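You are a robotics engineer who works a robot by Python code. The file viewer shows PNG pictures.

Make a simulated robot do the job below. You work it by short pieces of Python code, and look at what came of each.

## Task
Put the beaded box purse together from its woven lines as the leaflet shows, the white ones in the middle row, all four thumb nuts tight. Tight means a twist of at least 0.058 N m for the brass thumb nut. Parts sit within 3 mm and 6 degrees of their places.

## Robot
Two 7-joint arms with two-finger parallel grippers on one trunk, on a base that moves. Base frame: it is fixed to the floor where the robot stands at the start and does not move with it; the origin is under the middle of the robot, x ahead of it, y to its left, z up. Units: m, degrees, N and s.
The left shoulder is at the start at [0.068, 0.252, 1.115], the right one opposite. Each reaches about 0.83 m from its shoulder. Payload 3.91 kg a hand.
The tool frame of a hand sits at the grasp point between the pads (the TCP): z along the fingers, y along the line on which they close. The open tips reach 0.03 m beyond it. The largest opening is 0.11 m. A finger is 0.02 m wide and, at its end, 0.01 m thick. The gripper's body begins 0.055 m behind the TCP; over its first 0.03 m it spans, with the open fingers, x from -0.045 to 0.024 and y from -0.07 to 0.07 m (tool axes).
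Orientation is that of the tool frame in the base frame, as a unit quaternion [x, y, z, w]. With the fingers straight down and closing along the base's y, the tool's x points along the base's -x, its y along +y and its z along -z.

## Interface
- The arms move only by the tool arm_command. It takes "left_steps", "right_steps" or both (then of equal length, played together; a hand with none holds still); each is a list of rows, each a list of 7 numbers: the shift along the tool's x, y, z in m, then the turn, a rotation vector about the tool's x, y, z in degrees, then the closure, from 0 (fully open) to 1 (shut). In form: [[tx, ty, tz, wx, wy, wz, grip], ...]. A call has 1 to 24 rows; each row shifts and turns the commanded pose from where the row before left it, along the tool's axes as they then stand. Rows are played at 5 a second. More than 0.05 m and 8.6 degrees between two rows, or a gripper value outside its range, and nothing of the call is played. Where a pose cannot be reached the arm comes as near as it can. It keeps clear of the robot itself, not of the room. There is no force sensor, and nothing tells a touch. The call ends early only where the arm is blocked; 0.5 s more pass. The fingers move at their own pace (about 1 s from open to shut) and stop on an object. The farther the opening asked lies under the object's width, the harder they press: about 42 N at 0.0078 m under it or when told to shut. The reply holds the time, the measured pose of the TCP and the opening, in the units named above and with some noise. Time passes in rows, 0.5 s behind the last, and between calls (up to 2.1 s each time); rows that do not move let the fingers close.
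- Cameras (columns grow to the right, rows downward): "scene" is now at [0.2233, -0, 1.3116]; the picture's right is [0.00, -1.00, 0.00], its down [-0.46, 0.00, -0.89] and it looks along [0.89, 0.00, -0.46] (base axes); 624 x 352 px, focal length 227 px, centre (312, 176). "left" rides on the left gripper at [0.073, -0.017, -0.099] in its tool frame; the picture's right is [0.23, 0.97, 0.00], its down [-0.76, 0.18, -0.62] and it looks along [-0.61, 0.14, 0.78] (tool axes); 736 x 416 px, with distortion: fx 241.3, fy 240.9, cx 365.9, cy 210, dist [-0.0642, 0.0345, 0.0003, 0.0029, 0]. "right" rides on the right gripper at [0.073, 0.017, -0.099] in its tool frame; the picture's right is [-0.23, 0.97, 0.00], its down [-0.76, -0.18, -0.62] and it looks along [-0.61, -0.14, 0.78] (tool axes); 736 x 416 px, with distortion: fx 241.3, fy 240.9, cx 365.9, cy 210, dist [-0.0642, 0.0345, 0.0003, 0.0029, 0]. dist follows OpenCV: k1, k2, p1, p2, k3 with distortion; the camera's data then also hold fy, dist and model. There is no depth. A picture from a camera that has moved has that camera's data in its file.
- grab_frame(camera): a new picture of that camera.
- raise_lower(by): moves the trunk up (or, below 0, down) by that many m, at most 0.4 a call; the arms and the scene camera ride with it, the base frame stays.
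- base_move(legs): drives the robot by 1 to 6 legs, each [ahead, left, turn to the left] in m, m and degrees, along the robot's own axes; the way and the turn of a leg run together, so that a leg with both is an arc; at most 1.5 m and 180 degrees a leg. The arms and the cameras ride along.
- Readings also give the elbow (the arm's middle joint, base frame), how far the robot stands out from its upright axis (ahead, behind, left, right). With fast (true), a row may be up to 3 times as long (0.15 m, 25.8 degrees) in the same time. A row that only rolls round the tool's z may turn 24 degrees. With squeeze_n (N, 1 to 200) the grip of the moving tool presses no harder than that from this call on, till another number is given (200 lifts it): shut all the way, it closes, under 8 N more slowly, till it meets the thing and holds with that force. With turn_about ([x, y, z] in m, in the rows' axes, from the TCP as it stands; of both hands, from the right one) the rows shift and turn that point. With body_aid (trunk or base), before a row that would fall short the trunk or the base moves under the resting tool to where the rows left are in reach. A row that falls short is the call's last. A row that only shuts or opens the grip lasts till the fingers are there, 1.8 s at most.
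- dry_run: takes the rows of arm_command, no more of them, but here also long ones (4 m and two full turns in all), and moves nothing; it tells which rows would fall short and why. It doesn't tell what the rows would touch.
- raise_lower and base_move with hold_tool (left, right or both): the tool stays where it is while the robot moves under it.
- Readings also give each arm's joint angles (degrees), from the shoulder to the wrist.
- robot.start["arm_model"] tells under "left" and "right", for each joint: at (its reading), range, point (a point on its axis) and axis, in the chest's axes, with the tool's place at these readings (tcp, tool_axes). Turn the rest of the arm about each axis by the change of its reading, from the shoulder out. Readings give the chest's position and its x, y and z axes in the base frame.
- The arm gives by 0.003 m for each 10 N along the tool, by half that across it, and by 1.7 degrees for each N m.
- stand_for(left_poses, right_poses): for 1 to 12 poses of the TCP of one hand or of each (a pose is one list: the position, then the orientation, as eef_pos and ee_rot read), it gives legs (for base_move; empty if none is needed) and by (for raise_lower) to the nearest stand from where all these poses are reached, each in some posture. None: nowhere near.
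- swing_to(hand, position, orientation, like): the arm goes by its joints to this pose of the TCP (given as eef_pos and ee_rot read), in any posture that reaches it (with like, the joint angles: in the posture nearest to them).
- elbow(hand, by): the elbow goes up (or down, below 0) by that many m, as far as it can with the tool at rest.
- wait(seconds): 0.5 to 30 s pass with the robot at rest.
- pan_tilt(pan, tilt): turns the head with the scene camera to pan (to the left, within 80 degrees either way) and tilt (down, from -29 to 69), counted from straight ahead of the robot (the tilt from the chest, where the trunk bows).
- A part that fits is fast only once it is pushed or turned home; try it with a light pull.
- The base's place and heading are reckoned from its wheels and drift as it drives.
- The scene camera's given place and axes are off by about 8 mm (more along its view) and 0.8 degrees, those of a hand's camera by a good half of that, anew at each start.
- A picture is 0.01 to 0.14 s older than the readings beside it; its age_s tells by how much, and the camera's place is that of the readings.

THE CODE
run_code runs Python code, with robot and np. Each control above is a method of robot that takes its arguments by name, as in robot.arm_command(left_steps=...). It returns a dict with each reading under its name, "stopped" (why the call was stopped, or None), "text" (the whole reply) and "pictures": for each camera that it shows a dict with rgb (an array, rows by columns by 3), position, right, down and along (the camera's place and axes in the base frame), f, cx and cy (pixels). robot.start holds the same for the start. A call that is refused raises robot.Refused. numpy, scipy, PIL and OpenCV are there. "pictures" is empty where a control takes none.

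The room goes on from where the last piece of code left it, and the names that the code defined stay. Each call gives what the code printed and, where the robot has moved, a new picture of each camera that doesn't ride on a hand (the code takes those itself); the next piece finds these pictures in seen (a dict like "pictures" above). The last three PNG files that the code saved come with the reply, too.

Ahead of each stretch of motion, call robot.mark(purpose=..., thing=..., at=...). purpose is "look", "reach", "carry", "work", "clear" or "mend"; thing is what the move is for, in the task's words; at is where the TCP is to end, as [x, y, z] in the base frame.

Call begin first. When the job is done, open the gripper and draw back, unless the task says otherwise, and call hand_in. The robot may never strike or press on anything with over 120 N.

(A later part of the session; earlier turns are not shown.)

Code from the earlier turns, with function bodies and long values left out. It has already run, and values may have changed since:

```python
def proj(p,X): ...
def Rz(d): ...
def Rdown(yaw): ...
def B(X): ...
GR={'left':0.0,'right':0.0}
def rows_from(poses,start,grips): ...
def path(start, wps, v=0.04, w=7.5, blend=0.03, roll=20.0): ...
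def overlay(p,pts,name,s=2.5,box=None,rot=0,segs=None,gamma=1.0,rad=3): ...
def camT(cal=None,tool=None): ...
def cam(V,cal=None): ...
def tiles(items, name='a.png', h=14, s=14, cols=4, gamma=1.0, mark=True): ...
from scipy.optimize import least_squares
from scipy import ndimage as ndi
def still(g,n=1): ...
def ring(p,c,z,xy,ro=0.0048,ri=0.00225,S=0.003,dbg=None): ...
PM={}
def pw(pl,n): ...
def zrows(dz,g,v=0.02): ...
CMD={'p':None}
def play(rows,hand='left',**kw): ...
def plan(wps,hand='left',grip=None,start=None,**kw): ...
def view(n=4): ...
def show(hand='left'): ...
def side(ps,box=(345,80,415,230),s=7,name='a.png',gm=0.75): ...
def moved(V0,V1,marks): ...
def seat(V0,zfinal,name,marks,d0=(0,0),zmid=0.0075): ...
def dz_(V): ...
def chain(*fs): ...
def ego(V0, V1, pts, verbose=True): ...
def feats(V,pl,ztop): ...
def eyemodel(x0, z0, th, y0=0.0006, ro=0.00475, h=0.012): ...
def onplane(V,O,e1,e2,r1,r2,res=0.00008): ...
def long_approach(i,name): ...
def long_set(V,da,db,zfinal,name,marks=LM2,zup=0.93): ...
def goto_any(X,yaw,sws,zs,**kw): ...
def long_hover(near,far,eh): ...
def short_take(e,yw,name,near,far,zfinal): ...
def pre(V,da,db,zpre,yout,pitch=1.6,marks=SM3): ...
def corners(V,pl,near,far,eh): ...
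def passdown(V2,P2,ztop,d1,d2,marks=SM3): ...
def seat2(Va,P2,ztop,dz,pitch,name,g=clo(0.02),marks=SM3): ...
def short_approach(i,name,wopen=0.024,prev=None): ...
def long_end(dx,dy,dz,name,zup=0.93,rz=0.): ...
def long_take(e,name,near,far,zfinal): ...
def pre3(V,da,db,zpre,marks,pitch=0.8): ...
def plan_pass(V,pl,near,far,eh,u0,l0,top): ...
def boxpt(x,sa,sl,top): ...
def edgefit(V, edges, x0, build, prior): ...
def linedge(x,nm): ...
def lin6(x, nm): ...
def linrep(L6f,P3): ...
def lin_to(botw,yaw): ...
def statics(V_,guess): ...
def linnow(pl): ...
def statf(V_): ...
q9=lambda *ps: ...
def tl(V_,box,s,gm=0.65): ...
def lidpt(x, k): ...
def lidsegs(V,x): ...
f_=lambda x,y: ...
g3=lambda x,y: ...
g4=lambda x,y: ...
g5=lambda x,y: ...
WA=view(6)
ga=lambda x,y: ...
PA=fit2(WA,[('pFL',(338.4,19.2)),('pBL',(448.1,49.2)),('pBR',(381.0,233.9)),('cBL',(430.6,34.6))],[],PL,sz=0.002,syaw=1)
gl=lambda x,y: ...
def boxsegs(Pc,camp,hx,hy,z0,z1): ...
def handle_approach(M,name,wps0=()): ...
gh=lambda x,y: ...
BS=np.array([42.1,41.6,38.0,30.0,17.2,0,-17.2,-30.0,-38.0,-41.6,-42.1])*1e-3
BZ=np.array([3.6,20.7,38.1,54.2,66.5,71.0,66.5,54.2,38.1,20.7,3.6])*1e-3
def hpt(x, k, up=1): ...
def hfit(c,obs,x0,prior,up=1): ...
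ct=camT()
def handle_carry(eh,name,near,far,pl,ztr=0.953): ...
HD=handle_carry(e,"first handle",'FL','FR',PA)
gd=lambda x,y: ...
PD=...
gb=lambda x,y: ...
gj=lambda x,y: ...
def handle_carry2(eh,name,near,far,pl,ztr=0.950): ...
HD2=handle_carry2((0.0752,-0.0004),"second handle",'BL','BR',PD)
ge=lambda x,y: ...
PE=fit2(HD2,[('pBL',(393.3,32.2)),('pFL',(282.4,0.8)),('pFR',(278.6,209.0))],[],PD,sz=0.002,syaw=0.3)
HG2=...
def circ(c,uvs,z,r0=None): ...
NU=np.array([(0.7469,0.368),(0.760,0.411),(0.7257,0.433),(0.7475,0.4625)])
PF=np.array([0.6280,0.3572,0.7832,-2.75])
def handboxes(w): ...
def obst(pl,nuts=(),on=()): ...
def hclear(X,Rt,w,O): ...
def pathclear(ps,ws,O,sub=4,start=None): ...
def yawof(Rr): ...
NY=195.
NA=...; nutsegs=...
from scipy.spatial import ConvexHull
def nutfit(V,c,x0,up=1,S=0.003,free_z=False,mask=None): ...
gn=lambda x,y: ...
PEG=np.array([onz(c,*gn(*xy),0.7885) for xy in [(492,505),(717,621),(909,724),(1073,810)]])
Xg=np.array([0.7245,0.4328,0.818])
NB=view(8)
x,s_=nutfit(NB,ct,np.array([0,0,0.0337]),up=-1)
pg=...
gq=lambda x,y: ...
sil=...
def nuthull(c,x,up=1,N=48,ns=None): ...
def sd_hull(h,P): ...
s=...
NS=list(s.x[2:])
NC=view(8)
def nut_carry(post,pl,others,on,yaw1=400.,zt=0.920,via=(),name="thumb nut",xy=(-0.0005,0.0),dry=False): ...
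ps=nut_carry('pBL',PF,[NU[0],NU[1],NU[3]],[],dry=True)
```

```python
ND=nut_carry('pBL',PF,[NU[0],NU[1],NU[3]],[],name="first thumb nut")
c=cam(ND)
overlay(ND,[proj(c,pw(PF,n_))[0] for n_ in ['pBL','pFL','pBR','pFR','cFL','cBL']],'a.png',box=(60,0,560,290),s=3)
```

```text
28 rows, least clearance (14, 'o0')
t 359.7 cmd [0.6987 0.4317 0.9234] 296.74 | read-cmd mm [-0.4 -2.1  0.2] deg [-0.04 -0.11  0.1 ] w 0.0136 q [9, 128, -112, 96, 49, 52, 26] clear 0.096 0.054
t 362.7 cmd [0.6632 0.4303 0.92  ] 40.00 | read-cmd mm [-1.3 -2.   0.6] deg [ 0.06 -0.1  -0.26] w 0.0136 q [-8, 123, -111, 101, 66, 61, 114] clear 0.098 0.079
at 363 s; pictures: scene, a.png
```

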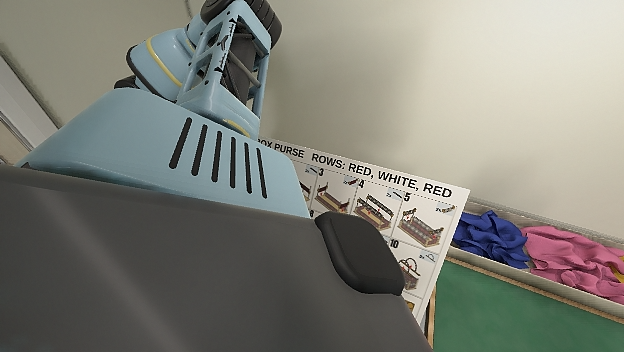

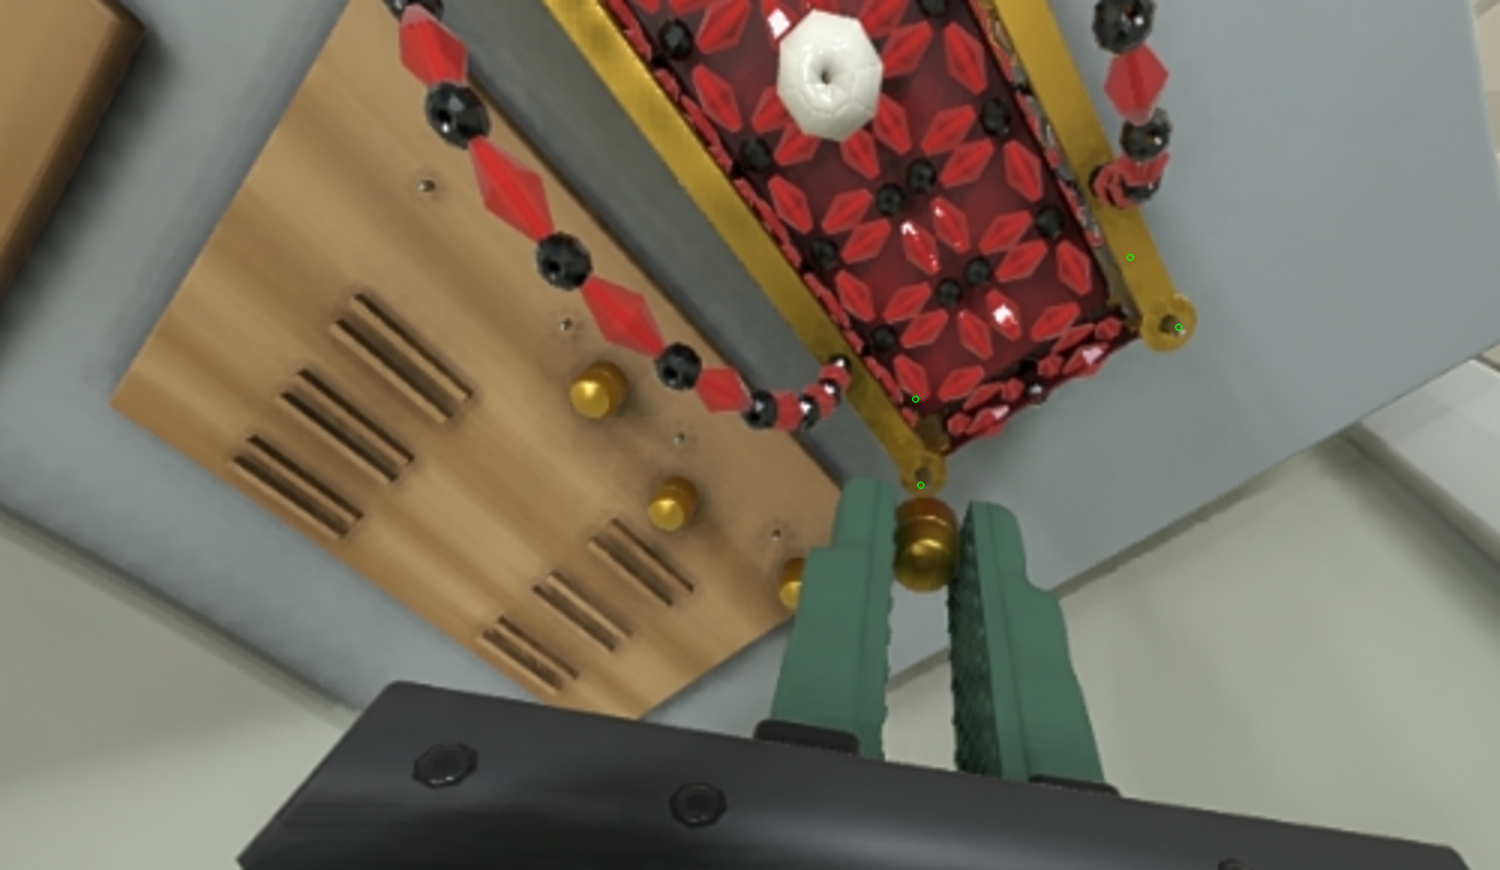

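```python
tiles([(ND,(367,162),'pBL'),(ND,(452,108),'pFL'),(ND,(368,181),'nut'),(NC,(368,181),'nut at pick')],'a.png',h=19,s=10,cols=4,gamma=0.8,mark=False)
for n_ in ['pBL','pFL']:
    P=pw(PF,n_);print(n_,P.round(4),[(z,((ring(ND,c,z,P[:2],ro=0.006,ri=0.0021,S=0.002)-np.r_[P[:2],0,0])*1e3).round(2).tolist()) for z in (0.8575,0.8595)])
print(nutfit(ND,ct,np.array([0,0,0.0337]),up=-1,S=0.0015))
```

```text
pBL [0.6636 0.4306 0.8667] [(0.8575, [0.54, 1.76, 6.32, 2.04]), (0.8595, [0.01, 1.11, 6.22, 2.09])]
pFL [0.5996 0.4336 0.8667] [(0.8575, [0.29, 2.13, 6.22, 2.16]), (0.8595, [0.54, 1.33, 6.16, 2.13])]
(array([-0.0007,  0.0016,  0.0337]), np.float64(0.4789908826351166))
at 363 s; pictures: a.png
```

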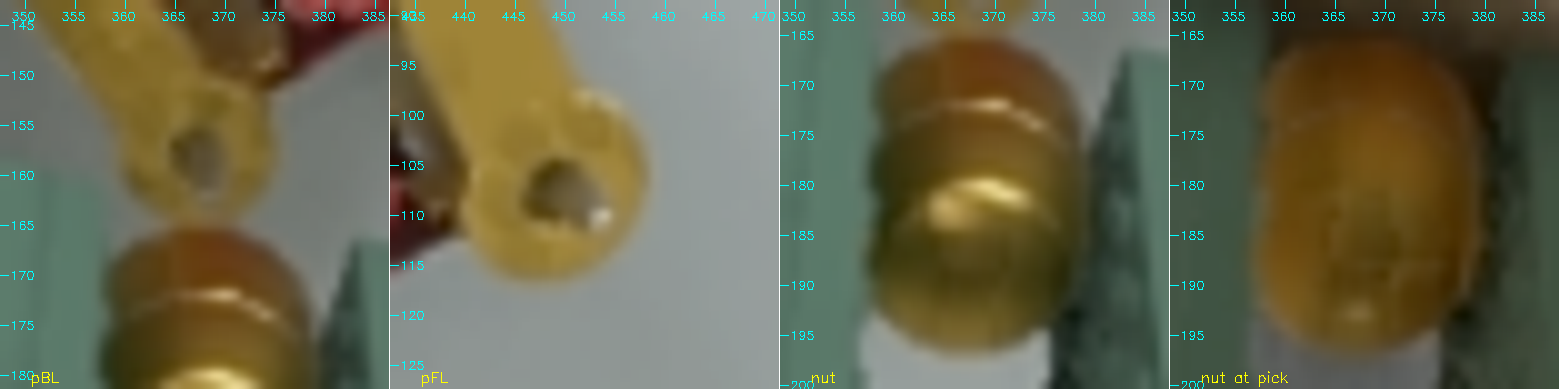

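```python
HB_=0.0763
def beadpt(pl,sx,k,hx=(0,0,0)):
    # bead k (0 at the +l end) of the back (sx=1) or front (sx=-1) handle; hx: shift a, shift l, lean
    return pw(pl,[sx*0.032+hx[0]+np.radians(hx[2])*BZ[k],BS[k]+hx[1],HB_+BZ[k]])
def beadfind(V,c,P,r=0.0029,S=4):
    uv=proj(c,P)[0];d=P-c['position'];e1=np.cross(d,[0,0,1.]);e1/=np.linalg.norm(e1);e2=np.cross(d,e1);e2/=np.linalg.norm(e2)
    t=np.linspace(0,2*np.pi,40,endpoint=False);off=proj(c,P+r*(np.cos(t)[:,None]*e1+np.sin(t)[:,None]*e2))-uv
    g=V['rgb'][...,0].astype(np.float32);g=np.log(np.clip(g,25,150))
    def sc(d_):
        a=ndi.map_coordinates(g,(uv+d_+off*0.78).T[::-1],order=1);b=ndi.map_coordinates(g,(uv+d_+off*1.2).T[::-1],order=1);return np.mean(np.tanh((b-a)/0.5))
    gs=np.arange(-S,S+0.01,0.5);b=max((sc(np.array([i,j])),i,j) for i in gs for j in gs)
    b=max((sc(np.array([b[1]+i,b[2]+j])),b[1]+i,b[2]+j) for i in np.arange(-.5,.51,.125) for j in np.arange(-.5,.51,.125))
    return uv+b[1:],b[0]
def pursefit(V,pl0,tips=(),eyes=(),beads=None,sz=0.002,show_=True,extra=()):
    c=cam(V);bo=[]
    for sx,k in beads if beads is not None else [(sx,k) for sx in (1,-1) for k in range(2,9)]:
        P=beadpt(pl0,sx,k)
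        if (P-c['position'])@c['along']<0.02: continue
        uv=proj(c,P)[0]
        if 12<uv[0]<724 and 10<uv[1]<222+(uv[0]-190)*0.13:
            u2,s_=beadfind(V,c,P,S=5)
            if s_>0.62: bo.append((sx,k,u2))
    def f(x):
        pl=x[:4];hx={1:x[4:7],-1:x[7:10]};r=[]
        for n_,uv in tips: r+=list((proj(c,pw(pl,n_))[0]-uv)/0.4)
        for n_,uv in eyes:
            sx=1 if n_[1]=='B' else -1;r+=list((proj(c,pw(pl,[sx*0.032+hx[sx][0],PM[n_][1]+hx[sx][1],HB_]))[0]-uv)/0.4)
        for loc,uv in extra: r+=list((proj(c,pw(pl,loc))[0]-uv)/0.5)
        for sx,k,uv in bo: r+=list((proj(c,beadpt(pl,sx,k,hx[sx]))[0]-uv)/0.6)
        return np.r_[r,(pl-pl0)/[0.01,0.01,sz,1.5],x[4:]/([0.0004,0.0004,1.0]*2)]
    s=least_squares(f,np.r_[pl0,np.zeros(6)],x_scale=[1e-3,1e-3,1e-3,.5]+[1e-3,1e-3,1]*2,loss='soft_l1',f_scale=2)
    print('purse',s.x[:4],'sd',(np.sqrt(np.diag(np.linalg.inv(s.jac.T@s.jac)))[:4]*[1e3,1e3,1e3,1]).round(2),'handles',(s.x[4:]*([1e3,1e3,1]*2)).round(2),'beads',[(a,b) for a,b,_ in bo],'res',s.fun[:-10].round(1).tolist())
    return s.x[:4]
def nutin(pts,z=0.0337):
    s=least_squares(lambda y:sd_hull(nuthull(ct,[y[0],y[1],z],-1,96),np.array(pts))/0.3,np.zeros(2),x_scale=1e-3);print('nut in hand',(s.x*1e3).round(2),s.fun.round(1));return s.x
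nx=nutin([(367.5,165.4),(361,167.5),(375.5,168),(378.5,174),(357.5,174),(367,196.7),(359.5,193.5),(374.5,193),(357.2,186),(378.8,184)])
PG=pursefit(ND,PF+[0,0.001,0,0],tips=[('pBL',(368.2,161.8)),('pFL',(453.5,110.2))],eyes=[('pBL',(367.4,157.8)),('pFL',(449.3,107.2))])
X,Rt=ND['tool'];print('post in tool frame',(Rt.T@(pw(PG,'pBL')-X)*1e3).round(2))
```

```text
nut in hand [-0.57  0.83] [-2.6 -3.3 -2.3 -3.8 -6.3 -2.8 -1.4 -5.9 -6.1 -5.1]
purse [ 0.628   0.3589  0.7819 -2.5977] sd [0.39 0.2  0.36 0.25] handles [ 0.3  -0.17  0.34  0.34  0.11  0.37] beads [(1, 3), (1, 4), (1, 5), (1, 6), (-1, 3)] res [-0.2, 0.9, -0.7, -0.4, 0.6, -0.1, 0.7, 0.4, -0.5, -0.2, -0.6, 2.0, 0.1, -0.7, 0.8, -0.4, -0.3, -0.6]
post in tool frame [-1.55  1.5  54.57]
at 363 s; pictures: none, as the robot has not moved
```

```python
NS=[0.00695,0.00695,0.0125,0.0059]
nx=nutin([(367.5,165.4),(361,167.5),(375.5,168),(378.5,174),(357.5,174),(367,196.7),(359.5,193.5),(374.5,193),(357.2,186),(378.8,184)])
overlay(ND,[proj(c,pw(PG,'pBL'))[0]],'a.png',box=(345,140,395,205),s=14,segs=[np.vstack([nuthull(ct,np.r_[nx,0.0337],-1),nuthull(ct,np.r_[nx,0.0337],-1)[:1]])],gamma=0.8)
pt=Rt.T@(pw(PG,'pBL')-X);print('correction',(pt[:2]-nx)*1e3,'gap',pt[2]-0.0337)
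```

```text
nut in hand [-0.09  0.79] [-1.2 -1.1 -0.4 -0.5 -2.3 -0.3  0.7 -4.2 -3.5 -2.1]
correction [-1.4575  0.7082] gap 0.02087113525546496
at 363 s; pictures: a.png
```

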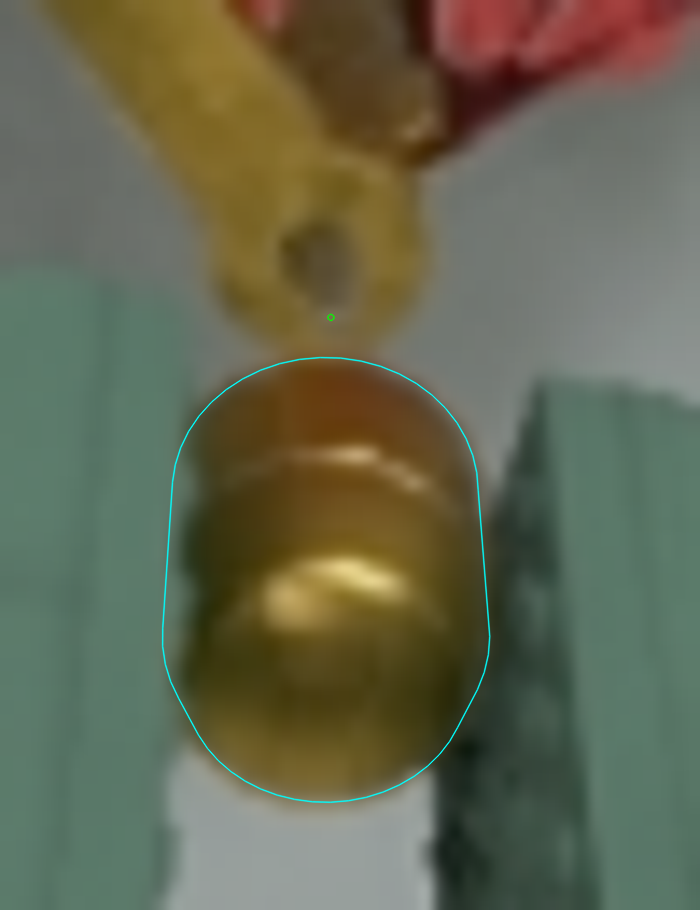

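```python
nx=np.array([-0.0002,0.0005]);cor=pt[:2]-nx
play([[float(cor[0]),float(cor[1]),0.005,0,0,0,1.0]]+zrows(0.0135,1.0,0.006)+still(1.0));show();NE=view(8)
def postin(V,pl,post):
    X,Rt=V['tool'];p_=Rt.T@(pw(pl,post)-X);print('post tip in tool frame',(p_*1e3).round(2));return p_
def eyefind(V,pl,post):
    c=cam(V);P=pw(pl,post);z=pl[2]+HB_;e=ring(V,c,z,P[:2],ro=0.006,ri=0.0021,S=0.002);return tuple(proj(c,[e[0],e[1],z])[0])
uvF=eyefind(NE,PG,'pFL');print(uvF,proj(cam(NE),pw(PG,'pFL')))
overlay(NE,[proj(cam(NE),pw(PG,n_))[0] for n_ in ['pBL','pFL']],'a.png',box=(160,0,520,230),s=4)
```

```text
t 364.0 cmd [0.6636 0.4319 0.9015] 40.00 | read-cmd mm [ 0.7 -1.8 -0.2] deg [-0.06  0.1  -0.26] w 0.0136 q [-7, 122, -110, 100, 67, 59, 114] clear 0.096 0.078
(np.float64(457.1822729173431), np.float64(113.71563723608713)) [[462.121  116.5136]]
at 364 s; pictures: scene, a.png
```

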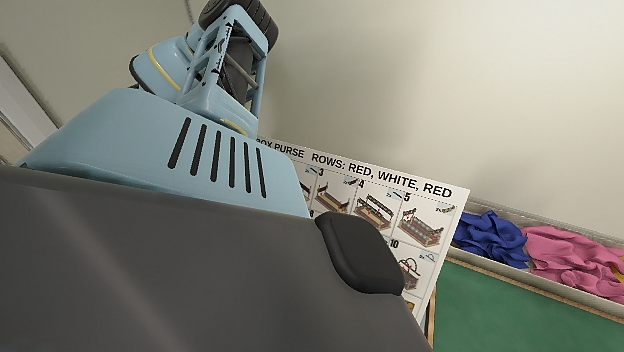

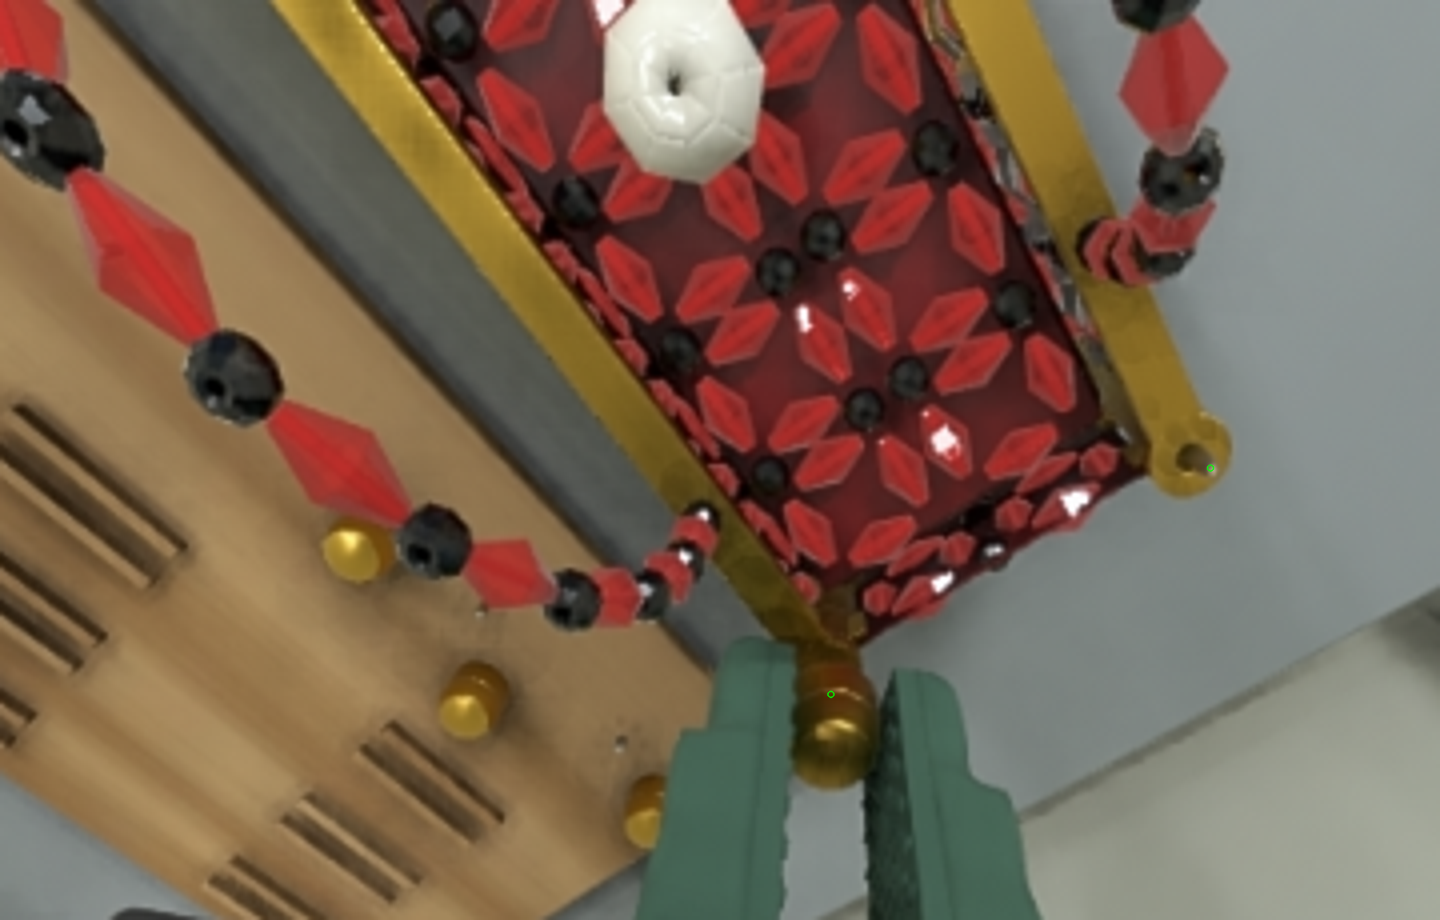

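```python
gg=lambda x,y:(240+x/4-0.5,y/4-0.5)
PH2=pursefit(HG2,PF,tips=[('pBL',gg(604,132)),('pFL',gg(236,27))],eyes=[('pBR',gg(445,795)),('pFR',gg(205,750)),('pFL',gg(244,30))])
LB0=[(a_*1e-3+0.0015,l_*1e-3+0.0008,0.0685) for l_ in (43.6,21.8,0,-21.8,-43.6) for a_ in (-21.2,-3.8,3.8,21.2) if not (l_==0 and abs(a_)<5)]
views=[(WA,PA),(HD,PD),(HD2,PE),(HG2,PH2),(ND,PG)]
LB=[]
for b in LB0:
    obs=[]
    for Vx,pl in views:
        c=cam(Vx);P=pw(pl,b);uv=proj(c,P)[0]
        if 10<uv[0]<726 and 8<uv[1]<230:
            u2,s_=beadfind(Vx,c,P,r=0.0027,S=3)
            if s_>0.6: obs.append((c,pl,u2))
    if len(obs)>=2:
        s=least_squares(lambda x:np.r_[np.concatenate([(proj(c,pw(pl,x))[0]-u)/0.4 for c,pl,u in obs]),(x[2]-0.0685)/0.001],np.array(b),x_scale=1e-3,loss='soft_l1');LB.append(s.x)
        print((np.array(b)*1e3).round(1),(s.x*1e3).round(1),len(obs),np.abs(s.fun).max().round(1))
```

```text
purse [ 0.6289  0.3565  0.7816 -2.7715] sd [0.22 0.15 0.42 0.12] handles [ 0.28 -0.25  0.26 -0.06  0.    0.22] beads [(1, 2), (1, 3), (1, 4), (1, 5), (1, 6), (1, 7), (1, 8), (-1, 2), (-1, 3), (-1, 4), (-1, 5), (-1, 6), (-1, 7)] res [0.8, -0.3, -0.5, 0.7, 0.2, -0.5, -0.2, -0.9, 0.3, 0.6, 0.3, -0.6, 0.3, -0.4, 0.8, -0.5, 0.4, -0.7, 0.6, -0.7, -4.5, 7.0, -6.8, 2.0, -1.0, -0.8, -0.7, 0.2, -0.1, -0.3, -0.1, -0.5, -0.1, -0.5, 8.3, 9.1]
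[-19.7  44.4  68.5] [-19.7  44.4  68.4] 2 0.5
[-2.3 44.4 68.5] [-2.4 44.5 68.5] 3 0.3
[ 5.3 44.4 68.5] [ 5.  44.5 68.1] 3 0.6
[22.7 44.4 68.5] [22.8 44.6 68.3] 3 8.1
[22.7 22.6 68.5] [22.7 22.4 68. ] 3 7.5
[-19.7   0.8  68.5] [-19.3   2.3  68.5] 2 0.1
[22.7  0.8 68.5] [22.6  0.7 68.2] 4 7.7
[ -2.3 -21.   68.5] [ -2.2 -20.1  68. ] 3 1.4
[  5.3 -21.   68.5] [  5.2 -20.   68.8] 3 2.1
[ 22.7 -21.   68.5] [ 22.7 -21.8  67.8] 4 4.2
[-19.7 -42.8  68.5] [-19.8 -43.1  68.4] 2 0.7
[ -2.3 -42.8  68.5] [ -2.2 -43.9  68.2] 3 4.2
[  5.3 -42.8  68.5] [  5.4 -42.6  68.2] 2 1.0
[ 22.7 -42.8  68.5] [ 22.4 -43.2  68.3] 2 1.8
at 364 s; pictures: none, as the robot has not moved
```

```python
LB=np.array([(a_*1e-3,l_*1e-3,0.0683) for l_ in (43.7,21.85,0,-21.85,-43.7) for a_ in (-21.2,-3.75,3.75,21.2) if not (l_==0 and abs(a_)<5)])
LOFF=np.array([0.00145,0.0007,0.0]);HOFF={1:np.array([0.0002,-0.0002,0.3]),-1:np.array([0.0002,0.0,0.3])}
def hidden(V,P):
    # is the line of sight to P cut by the hand?
    X,Rt=V['tool'];o=camT()['position'];d=Rt.T@(P-X)-o
    for c_,h_ in handboxes(V['w'])[:7]:
        lo,hi=(np.array(c_)-np.array(h_)-0.001-o)/d,(np.array(c_)+np.array(h_)+0.001-o)/d
        t0,t1=np.minimum(lo,hi).max(),np.maximum(lo,hi).min()
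        if t0<t1 and t0<1 and t1>0 and c_[2]>-0.06: return True
    u,v=proj(cam(V),P)[0]
    return not (10<u<726 and 8<v<222+(u-190)*0.13)
def pf(V,pl0,tips=(),eyes=(),S=4,sz=0.002,lid_sd=0.0003,verbose=True,it=2,dbg=None,full=False):
    c=cam(V);x=np.r_[pl0,HOFF[1],HOFF[-1],LOFF];x0=x.copy()
    def loc(x,key):
        if key[0]=='h': return beadpt(x[:4],key[1],key[2],x[4:7] if key[1]==1 else x[7:10])
        return pw(x[:4],Rz(x[12])@LB[key[1]]+[x[10],x[11],0])
    keys=[('h',sx,k) for sx in (1,-1) for k in range(2,9)]+[('l',i) for i in range(len(LB))]
    for n_it in range(it):
        bo=[]
        for key in keys:
            P=loc(x,key);d=P-c['position']
            if d@c['along']<0.02 or hidden(V,P): continue
            uv=proj(c,P)[0];sc_=0.15/np.linalg.norm(d)
            u2,s_=beadfind(V,c,P,r=0.0029 if key[0]=='h' else 0.0027,S=np.ceil((S if n_it==0 else 1.5)*max(1,sc_)))
            if s_>0.5: bo.append((key,u2,max(1,sc_)))
        def f(x):
            r=[]
            for n_,uv in tips: r+=list((proj(c,pw(x[:4],n_))[0]-uv)/0.4)
            for n_,uv in eyes:
                sx=1 if n_[1]=='B' else -1;h=x[4:7] if sx==1 else x[7:10];r+=list((proj(c,pw(x[:4],[sx*0.032+h[0],PM[n_][1]+h[1],HB_]))[0]-uv)/0.4)
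            for key,uv,w in bo: r+=list((proj(c,loc(x,key))[0]-uv)/(0.35*w))
            return np.r_[r,(x-x0)/([0.01,0.01,sz,3]+[0.0003,0.0003,0.6]*2+[lid_sd,lid_sd,lid_sd*1e3])]
        s=least_squares(f,x,x_scale=[1e-3,1e-3,1e-3,.5]+[1e-3,1e-3,1]*3,loss='cauchy',f_scale=2.5);x=s.x
    r=s.fun[:-13]
    if verbose: print('purse',x[:4],'sd',(np.sqrt(np.diag(np.linalg.inv(s.jac.T@s.jac)))[:4]*[1e3,1e3,1e3,1]).round(2),'n',len(bo),'med res %.2f'%np.median(np.abs(r)),'out',int((np.abs(r)>3).sum()),'extras',(x[4:]*([1e3,1e3,1]*3)).round(1))
    if dbg: overlay(V,[proj(c,loc(x,k))[0] for k,_,_ in bo]+[proj(c,pw(x[:4],n_))[0] for n_ in ['pBL','pBR','pFL','pFR']],dbg,box=(120,0,620,280),s=3)
    return x if full else x[:4]
for Vx,pl in ((HG2,PH2),(ND,PG),(NE,PG)):
    p_=pf(Vx,pl,dbg='a.png');postin(Vx,p_,'pBL')
PGE=p_
```

```text
purse [ 0.6288  0.3564  0.7819 -2.9638] sd [0.25 0.24 0.41 0.16] n 24 med res 0.51 out 7 extras [ 0.2 -0.3  0.3  0.3 -0.1  0.2  1.4  0.9  0.2]
post tip in tool frame [ 75.06  -0.19 104.26]
purse [ 0.6279  0.359   0.7819 -2.4399] sd [0.28 0.2  0.37 0.22] n 16 med res 0.91 out 8 extras [ 0.2 -0.3  0.6  0.3  0.3  0.6  1.4  0.6 -0.1]
post tip in tool frame [-1.36  1.83 54.6 ]
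purse [ 0.6286  0.3592  0.7817 -2.3974] sd [0.3  0.21 0.29 0.26] n 13 med res 0.82 out 5 extras [ 0.1 -0.5 -0.3  0.1  0.2 -0.1  1.6  0.8  1.1]
post tip in tool frame [-0.66  0.57 36.26]
at 364 s; pictures: a.png
```

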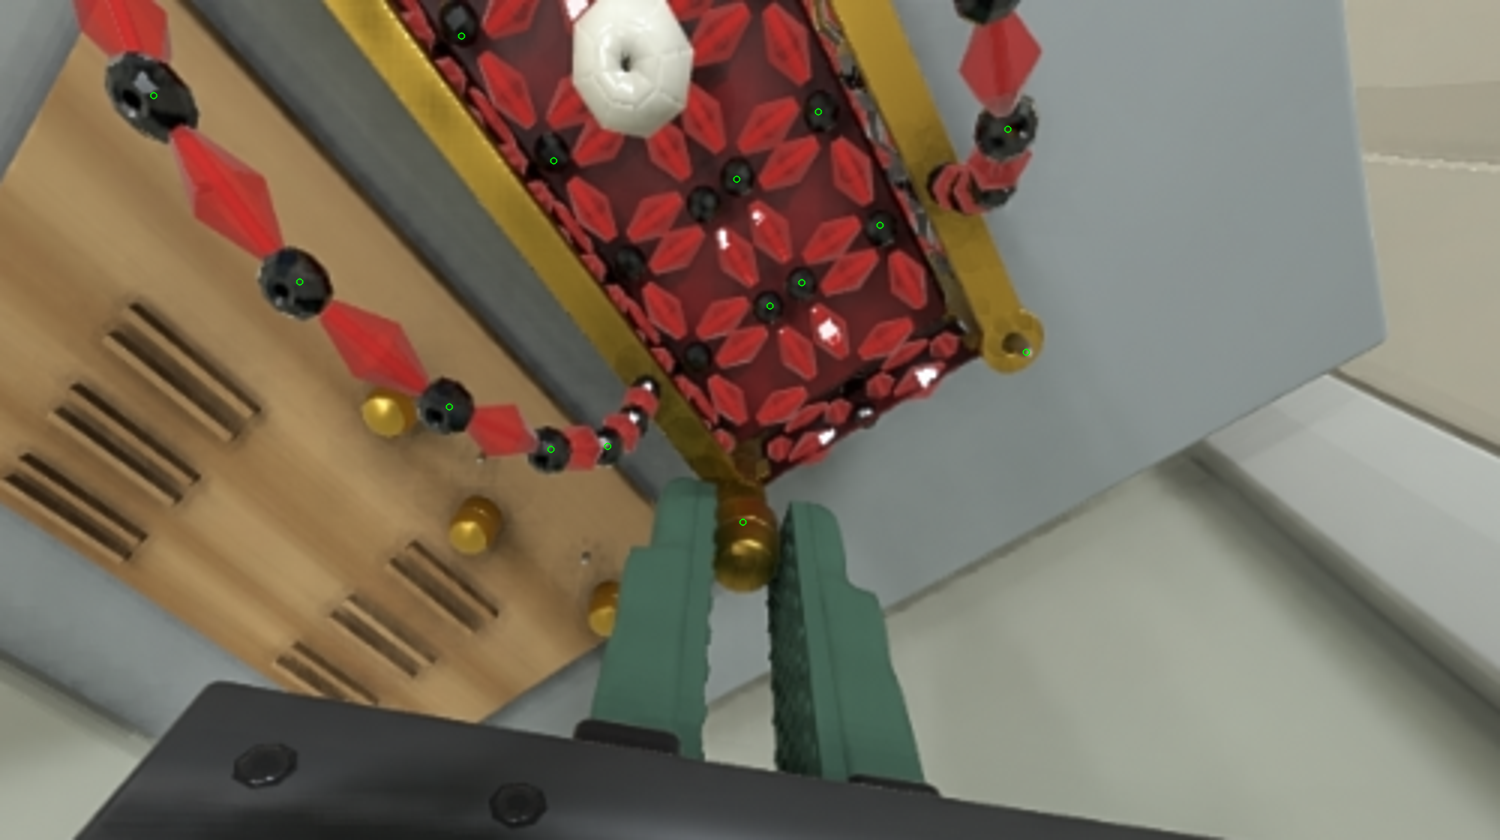

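```python
def beadfind(V,c,P,r=0.0029,S=4):
    uv=proj(c,P)[0];d=P-c['position'];e1=np.cross(d,[0,0,1.]);e1/=np.linalg.norm(e1);e2=np.cross(d,e1);e2/=np.linalg.norm(e2)
    t=np.linspace(0,2*np.pi,40,endpoint=False);off=proj(c,P+r*(np.cos(t)[:,None]*e1+np.sin(t)[:,None]*e2))-uv
    if '_g' not in V:
        f=V['rgb'].astype(np.float32);V['_g']=np.log(np.clip(f[...,0],25,150));V['_r']=np.clip((f[...,0]-f[...,1])/(f[...,0]+f[...,1]+10),0,0.3)*5
    g=V['_r'] if r<0.0028 else V['_g']+0.5*V['_r']
    def sc(D):
        a=ndi.map_coordinates(g,np.moveaxis(uv+D[:,None]+off*0.75,-1,0)[::-1],order=1);b=ndi.map_coordinates(g,np.moveaxis(uv+D[:,None]+off*1.25,-1,0)[::-1],order=1);return np.mean(np.tanh((b-a)/0.6),1)
    gs=np.arange(-S,S+0.01,0.5);D=np.stack(np.meshgrid(gs,gs),-1).reshape(-1,2);b=D[np.argmax(sc(D))]
    gs=np.arange(-.75,.76,.125);D=b+np.stack(np.meshgrid(gs,gs),-1).reshape(-1,2);s_=sc(D);k=np.argmax(s_)
    return uv+D[k],s_[k]
for Vx,pl in ((HG2,PH2),(ND,PG),(NE,PG)):
    p_=pf(Vx,pl);postin(Vx,p_,'pBL')
PGE=p_
play([[-0.0004,0,0.0015,0,0,0,1.0]]+zrows(0.0045,1.0,0.0015)+still(1.0));show();NG=view(8)
p_=pf(NG,PGE);postin(NG,p_,'pBL')
side([NE,NG],box=(335,140,405,210),s=10,name='a.png',gm=0.7)
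```

```text
purse [ 0.6287  0.3568  0.7837 -3.0282] sd [0.29 0.31 0.5  0.18] n 26 med res 0.65 out 0 extras [0.1 0.  0.2 0.5 0.2 0.6 1.2 0.  0.1]
post tip in tool frame [ 75.38  -0.25 102.43]
purse [ 0.6279  0.359   0.7831 -2.5351] sd [0.27 0.2  0.34 0.22] n 16 med res 0.63 out 2 extras [ 0.1 -0.2  0.2  0.3  0.2  0.8  1.4  0.5 -0.3]
post tip in tool frame [-1.51  1.72 53.39]
purse [ 0.6279  0.3592  0.7824 -2.92  ] sd [0.27 0.19 0.26 0.2 ] n 15 med res 0.50 out 0 extras [ 0.1 -0.2  0.1  0.3  0.1  0.7  1.4  0.6 -0. ]
post tip in tool frame [-0.45  0.39 35.56]
t 365.3 cmd [0.6639 0.4321 0.8955] 40.00 | read-cmd mm [-1.5 -2.3  2.1] deg [ 0.03  0.16 -0.26] w 0.0136 q [-7, 121, -109, 100, 67, 58, 114] clear 0.096 0.077
purse [ 0.6281  0.3595  0.7817 -2.9342] sd [0.27 0.2  0.28 0.21] n 15 med res 0.71 out 0 extras [ 0.1 -0.   0.2  0.3 -0.   0.7  1.4  0.5 -0. ]
post tip in tool frame [-0.37  0.45 30.3 ]
at 365 s; pictures: scene, a.png
```

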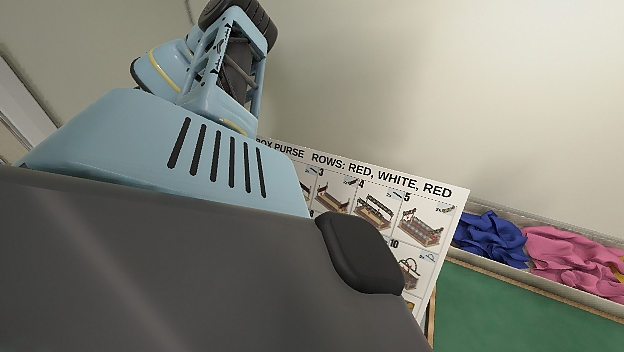

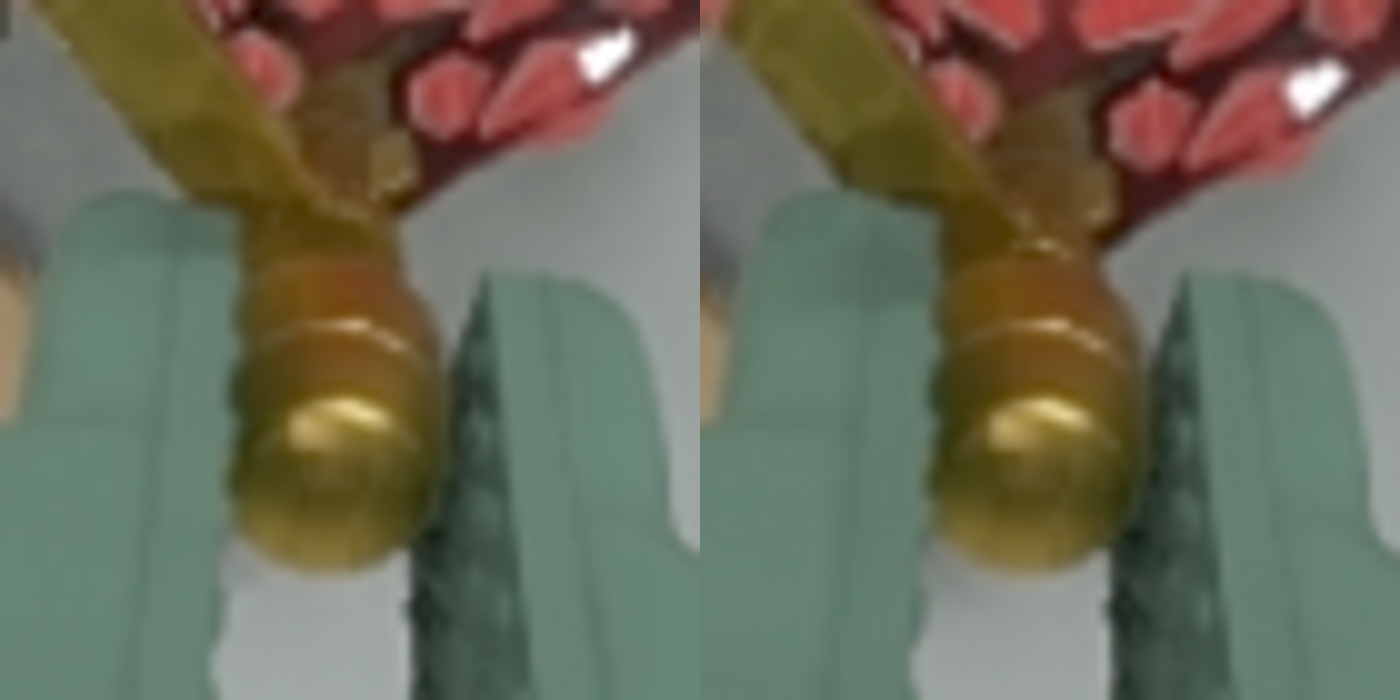

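```python
play(zrows(0.0015,1.0,0.0015)+still(1.0));show();NH=view(8)
PGH=pf(NH,p_);postin(NH,PGH,'pBL')
def autopts(V,pl):
    c=cam(V);out=[]
    for P in [beadpt(pl,sx,k,HOFF[sx]) for sx in (1,-1) for k in range(1,10)]+[pw(pl,b+[LOFF[0],LOFF[1],0]) for b in LB]+[pw(pl,[LOFF[0],LOFF[1],0.0945])]+[pw(pl,n_) for n_ in ['pBL','pBR','pFL','pFR']]:
        if (P-c['position'])@c['along']>0.05 and not hidden(V,P): out.append((*proj(c,P)[0],P[2]))
    return out
ap=autopts(NG,p_);ego(NE,NG,autopts(NE,PGE));ego(NG,NH,ap)
side([NG,NH],box=(335,140,405,210),s=10,name='a.png',gm=0.7)
```

```text
t 365.9 cmd [0.6639 0.4321 0.894 ] 40.00 | read-cmd mm [-1.3 -2.8  1.2] deg [ 0.03  0.16 -0.26] w 0.0136 q [-7, 121, -109, 100, 67, 58, 114] clear 0.096 0.078
purse [ 0.6282  0.3594  0.7819 -2.9006] sd [0.27 0.2  0.28 0.21] n 15 med res 0.69 out 0 extras [ 0.1 -0.   0.2  0.3  0.   0.6  1.5  0.5 -0. ]
post tip in tool frame [-0.39  0.38 28.56]
hand - cmd change: mm [-0.19 -0.2   0.55] deg [ 0.12 -0.1   0.01] n 21 rms px 0.64
hand - cmd change: mm [-0.07  0.04 -0.18] deg [-0.01 -0.03 -0.  ] n 20 rms px 0.26
at 366 s; pictures: scene, a.png
```

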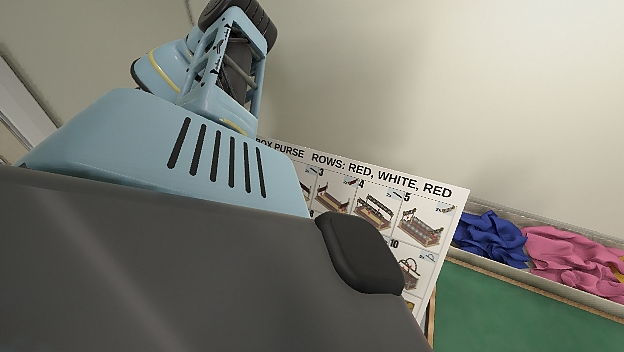

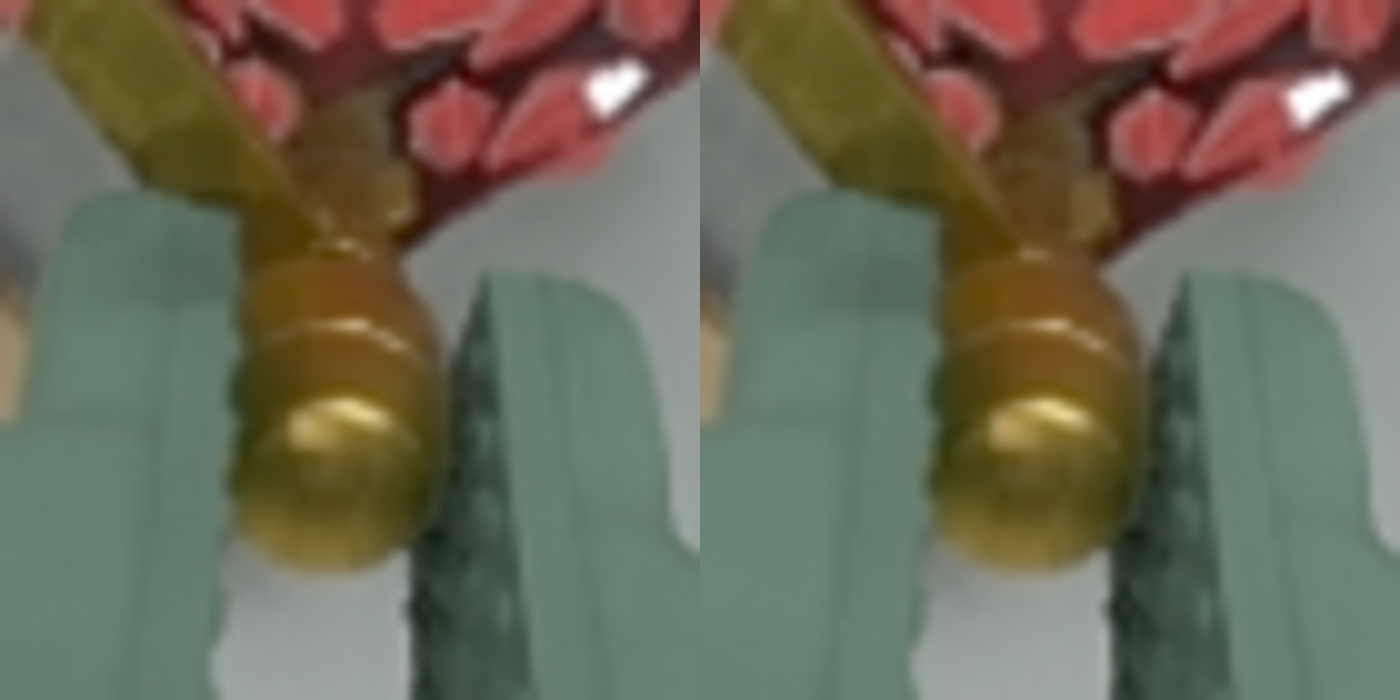

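```python
play(zrows(0.002,1.0,0.001)+still(1.0));show();NI=view(8)
PGI=pf(NI,PGH);postin(NI,PGI,'pBL')
ego(NH,NI,autopts(NH,PGH))
side([NH,NI],box=(335,140,405,210),s=10,name='a.png',gm=0.7)
```

```text
t 366.8 cmd [0.6639 0.4321 0.892 ] 40.00 | read-cmd mm [-1.4 -1.5  1.7] deg [ 0.03  0.16 -0.26] w 0.0136 q [-7, 121, -109, 100, 67, 58, 114] clear 0.096 0.078
purse [ 0.628   0.3591  0.7819 -2.8589] sd [0.27 0.19 0.24 0.21] n 15 med res 0.71 out 0 extras [ 0.1 -0.   0.1  0.3 -0.   0.7  1.5  0.6 -0.1]
post tip in tool frame [-0.01  0.29 26.6 ]
hand - cmd change: mm [ 0.22  0.31 -0.09] deg [-0.01  0.14  0.01] n 20 rms px 0.25
at 367 s; pictures: scene, a.png
```

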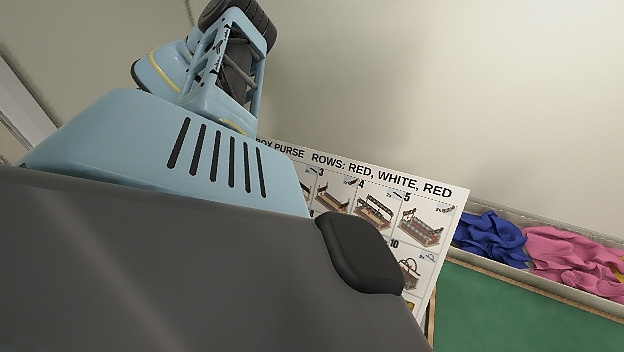

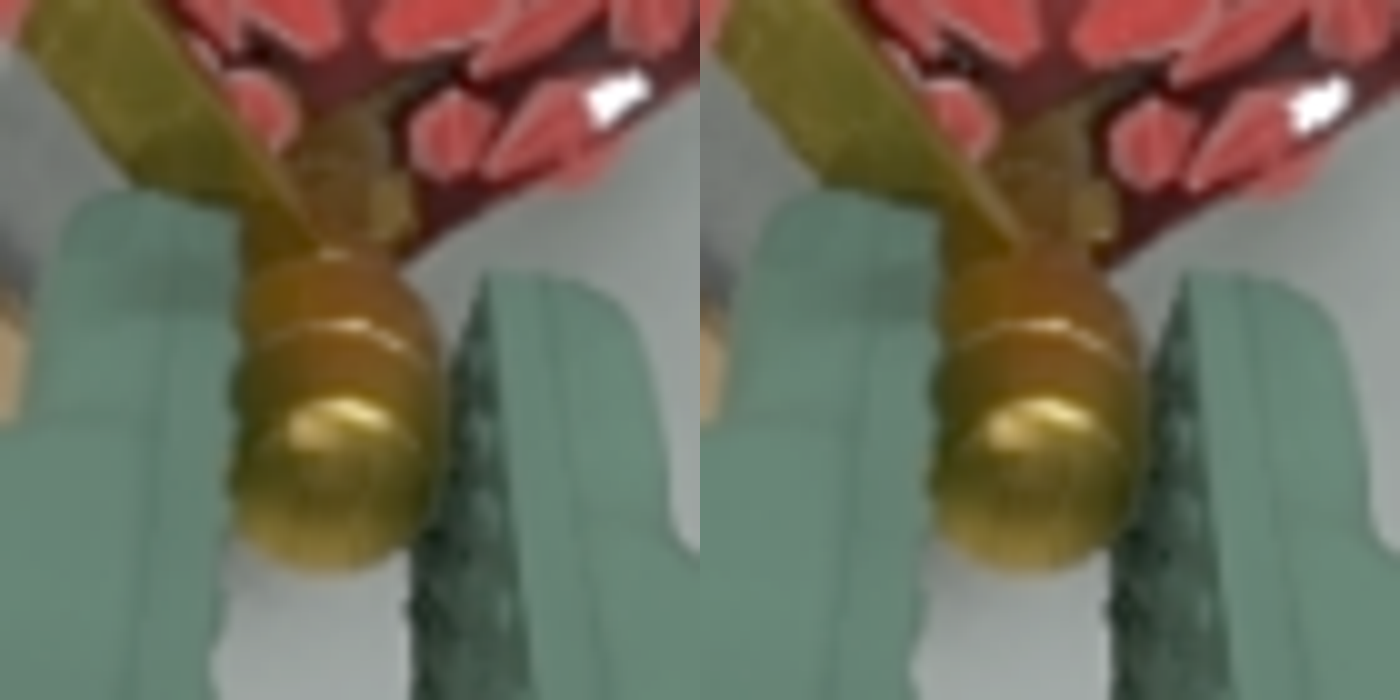

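```python
play(zrows(0.002,1.0,0.001)+still(1.0));show();NJ=view(8)
PGJ=pf(NJ,PGI);postin(NJ,PGJ,'pBL')
ego(NI,NJ,autopts(NI,PGI))
print(moved(NI,NJ,[(369,172),(369,180.5),(367,194)]))
side([NI,NJ],box=(335,140,405,210),s=10,name='a.png',gm=0.7)
```

```text
t 367.7 cmd [0.6639 0.4321 0.89  ] 40.00 | read-cmd mm [-1.4 -1.5  3.6] deg [ 0.03  0.16 -0.26] w 0.0136 q [-7, 121, -109, 100, 67, 58, 114] clear 0.097 0.078
purse [ 0.628   0.3591  0.78   -2.8344] sd [0.27 0.2  0.24 0.21] n 15 med res 0.71 out 0 extras [ 0.1 -0.   0.1  0.3  0.   0.7  1.5  0.5 -0.1]
post tip in tool frame [-0.04  0.33 26.54]
hand - cmd change: mm [ 0.01 -0.02  1.99] deg [ 0.02 -0.01 -0.03] n 21 rms px 0.06
marks moved [[0.0, 0.0], [0.0, 0.0], [0.0, 0.0]]
[np.float64(0.0), np.float64(0.0), np.float64(0.0)]
at 368 s; pictures: scene, a.png
```

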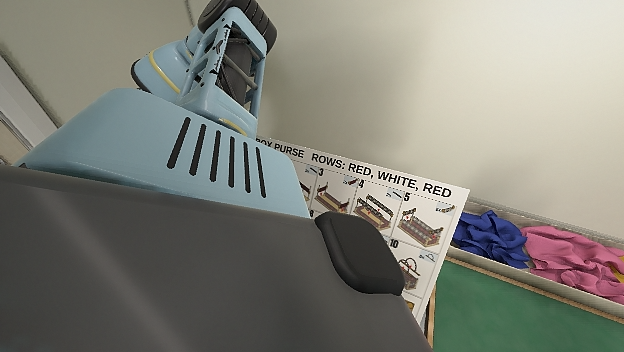

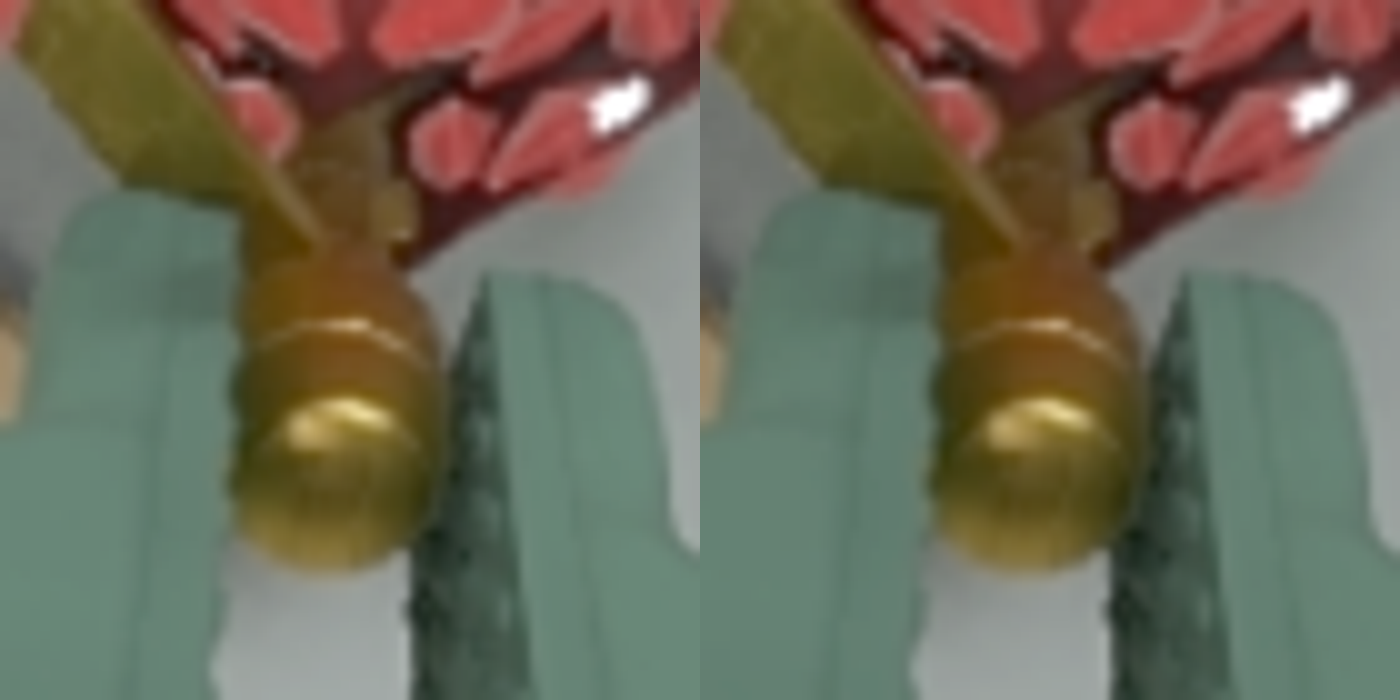

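```python
def roll(deg,g,step=20.,dz=0.0):
    n=max(1,int(np.ceil(abs(deg)/step+(0.8 if abs(deg)>2*step else 0))));w=np.ones(n)
    if n>=3: w[0]=0.6;w[-1]=0.6
    w/=w.sum();return [[0,0,float(dz*x),0,0,float(deg*x),g] for x in w]
robot.mark(purpose="work",thing="first thumb nut, turned tight",at=list(B(CMD['p'][0])))
rows=roll(130,1.0,18)+still(1.0)
d=robot.dry_run(left_steps=rows);print(d['text'][:200])
play(rows,squeeze_n=14);show();NK=view(8)
PGK=pf(NK,PGJ,S=6,dbg='a.png');postin(NK,PGK,'pBL')
side([NJ,NK],box=(335,140,405,210),s=10,name='b.png',gm=0.7)
```

```text
every row is in reach
t 370.0 cmd [0.6639 0.4321 0.89  ] 270.00 | read-cmd mm [-0.7 -2.   3.4] deg [ 0.02  0.26 -0.23] w 0.0136 q [15, 126, -115, 100, 50, 46, -7] clear 0.097 0.039
purse [ 0.6286  0.358   0.7818 -2.6565] sd [0.5  0.99 1.17 0.62] n 6 med res 0.44 out 2 extras [ 0.2 -0.2  0.3  0.2 -0.   0.3  1.5  0.7  0. ]
post tip in tool frame [-0.73  0.2  24.66]
at 370 s; pictures: scene, a.png, b.png
```

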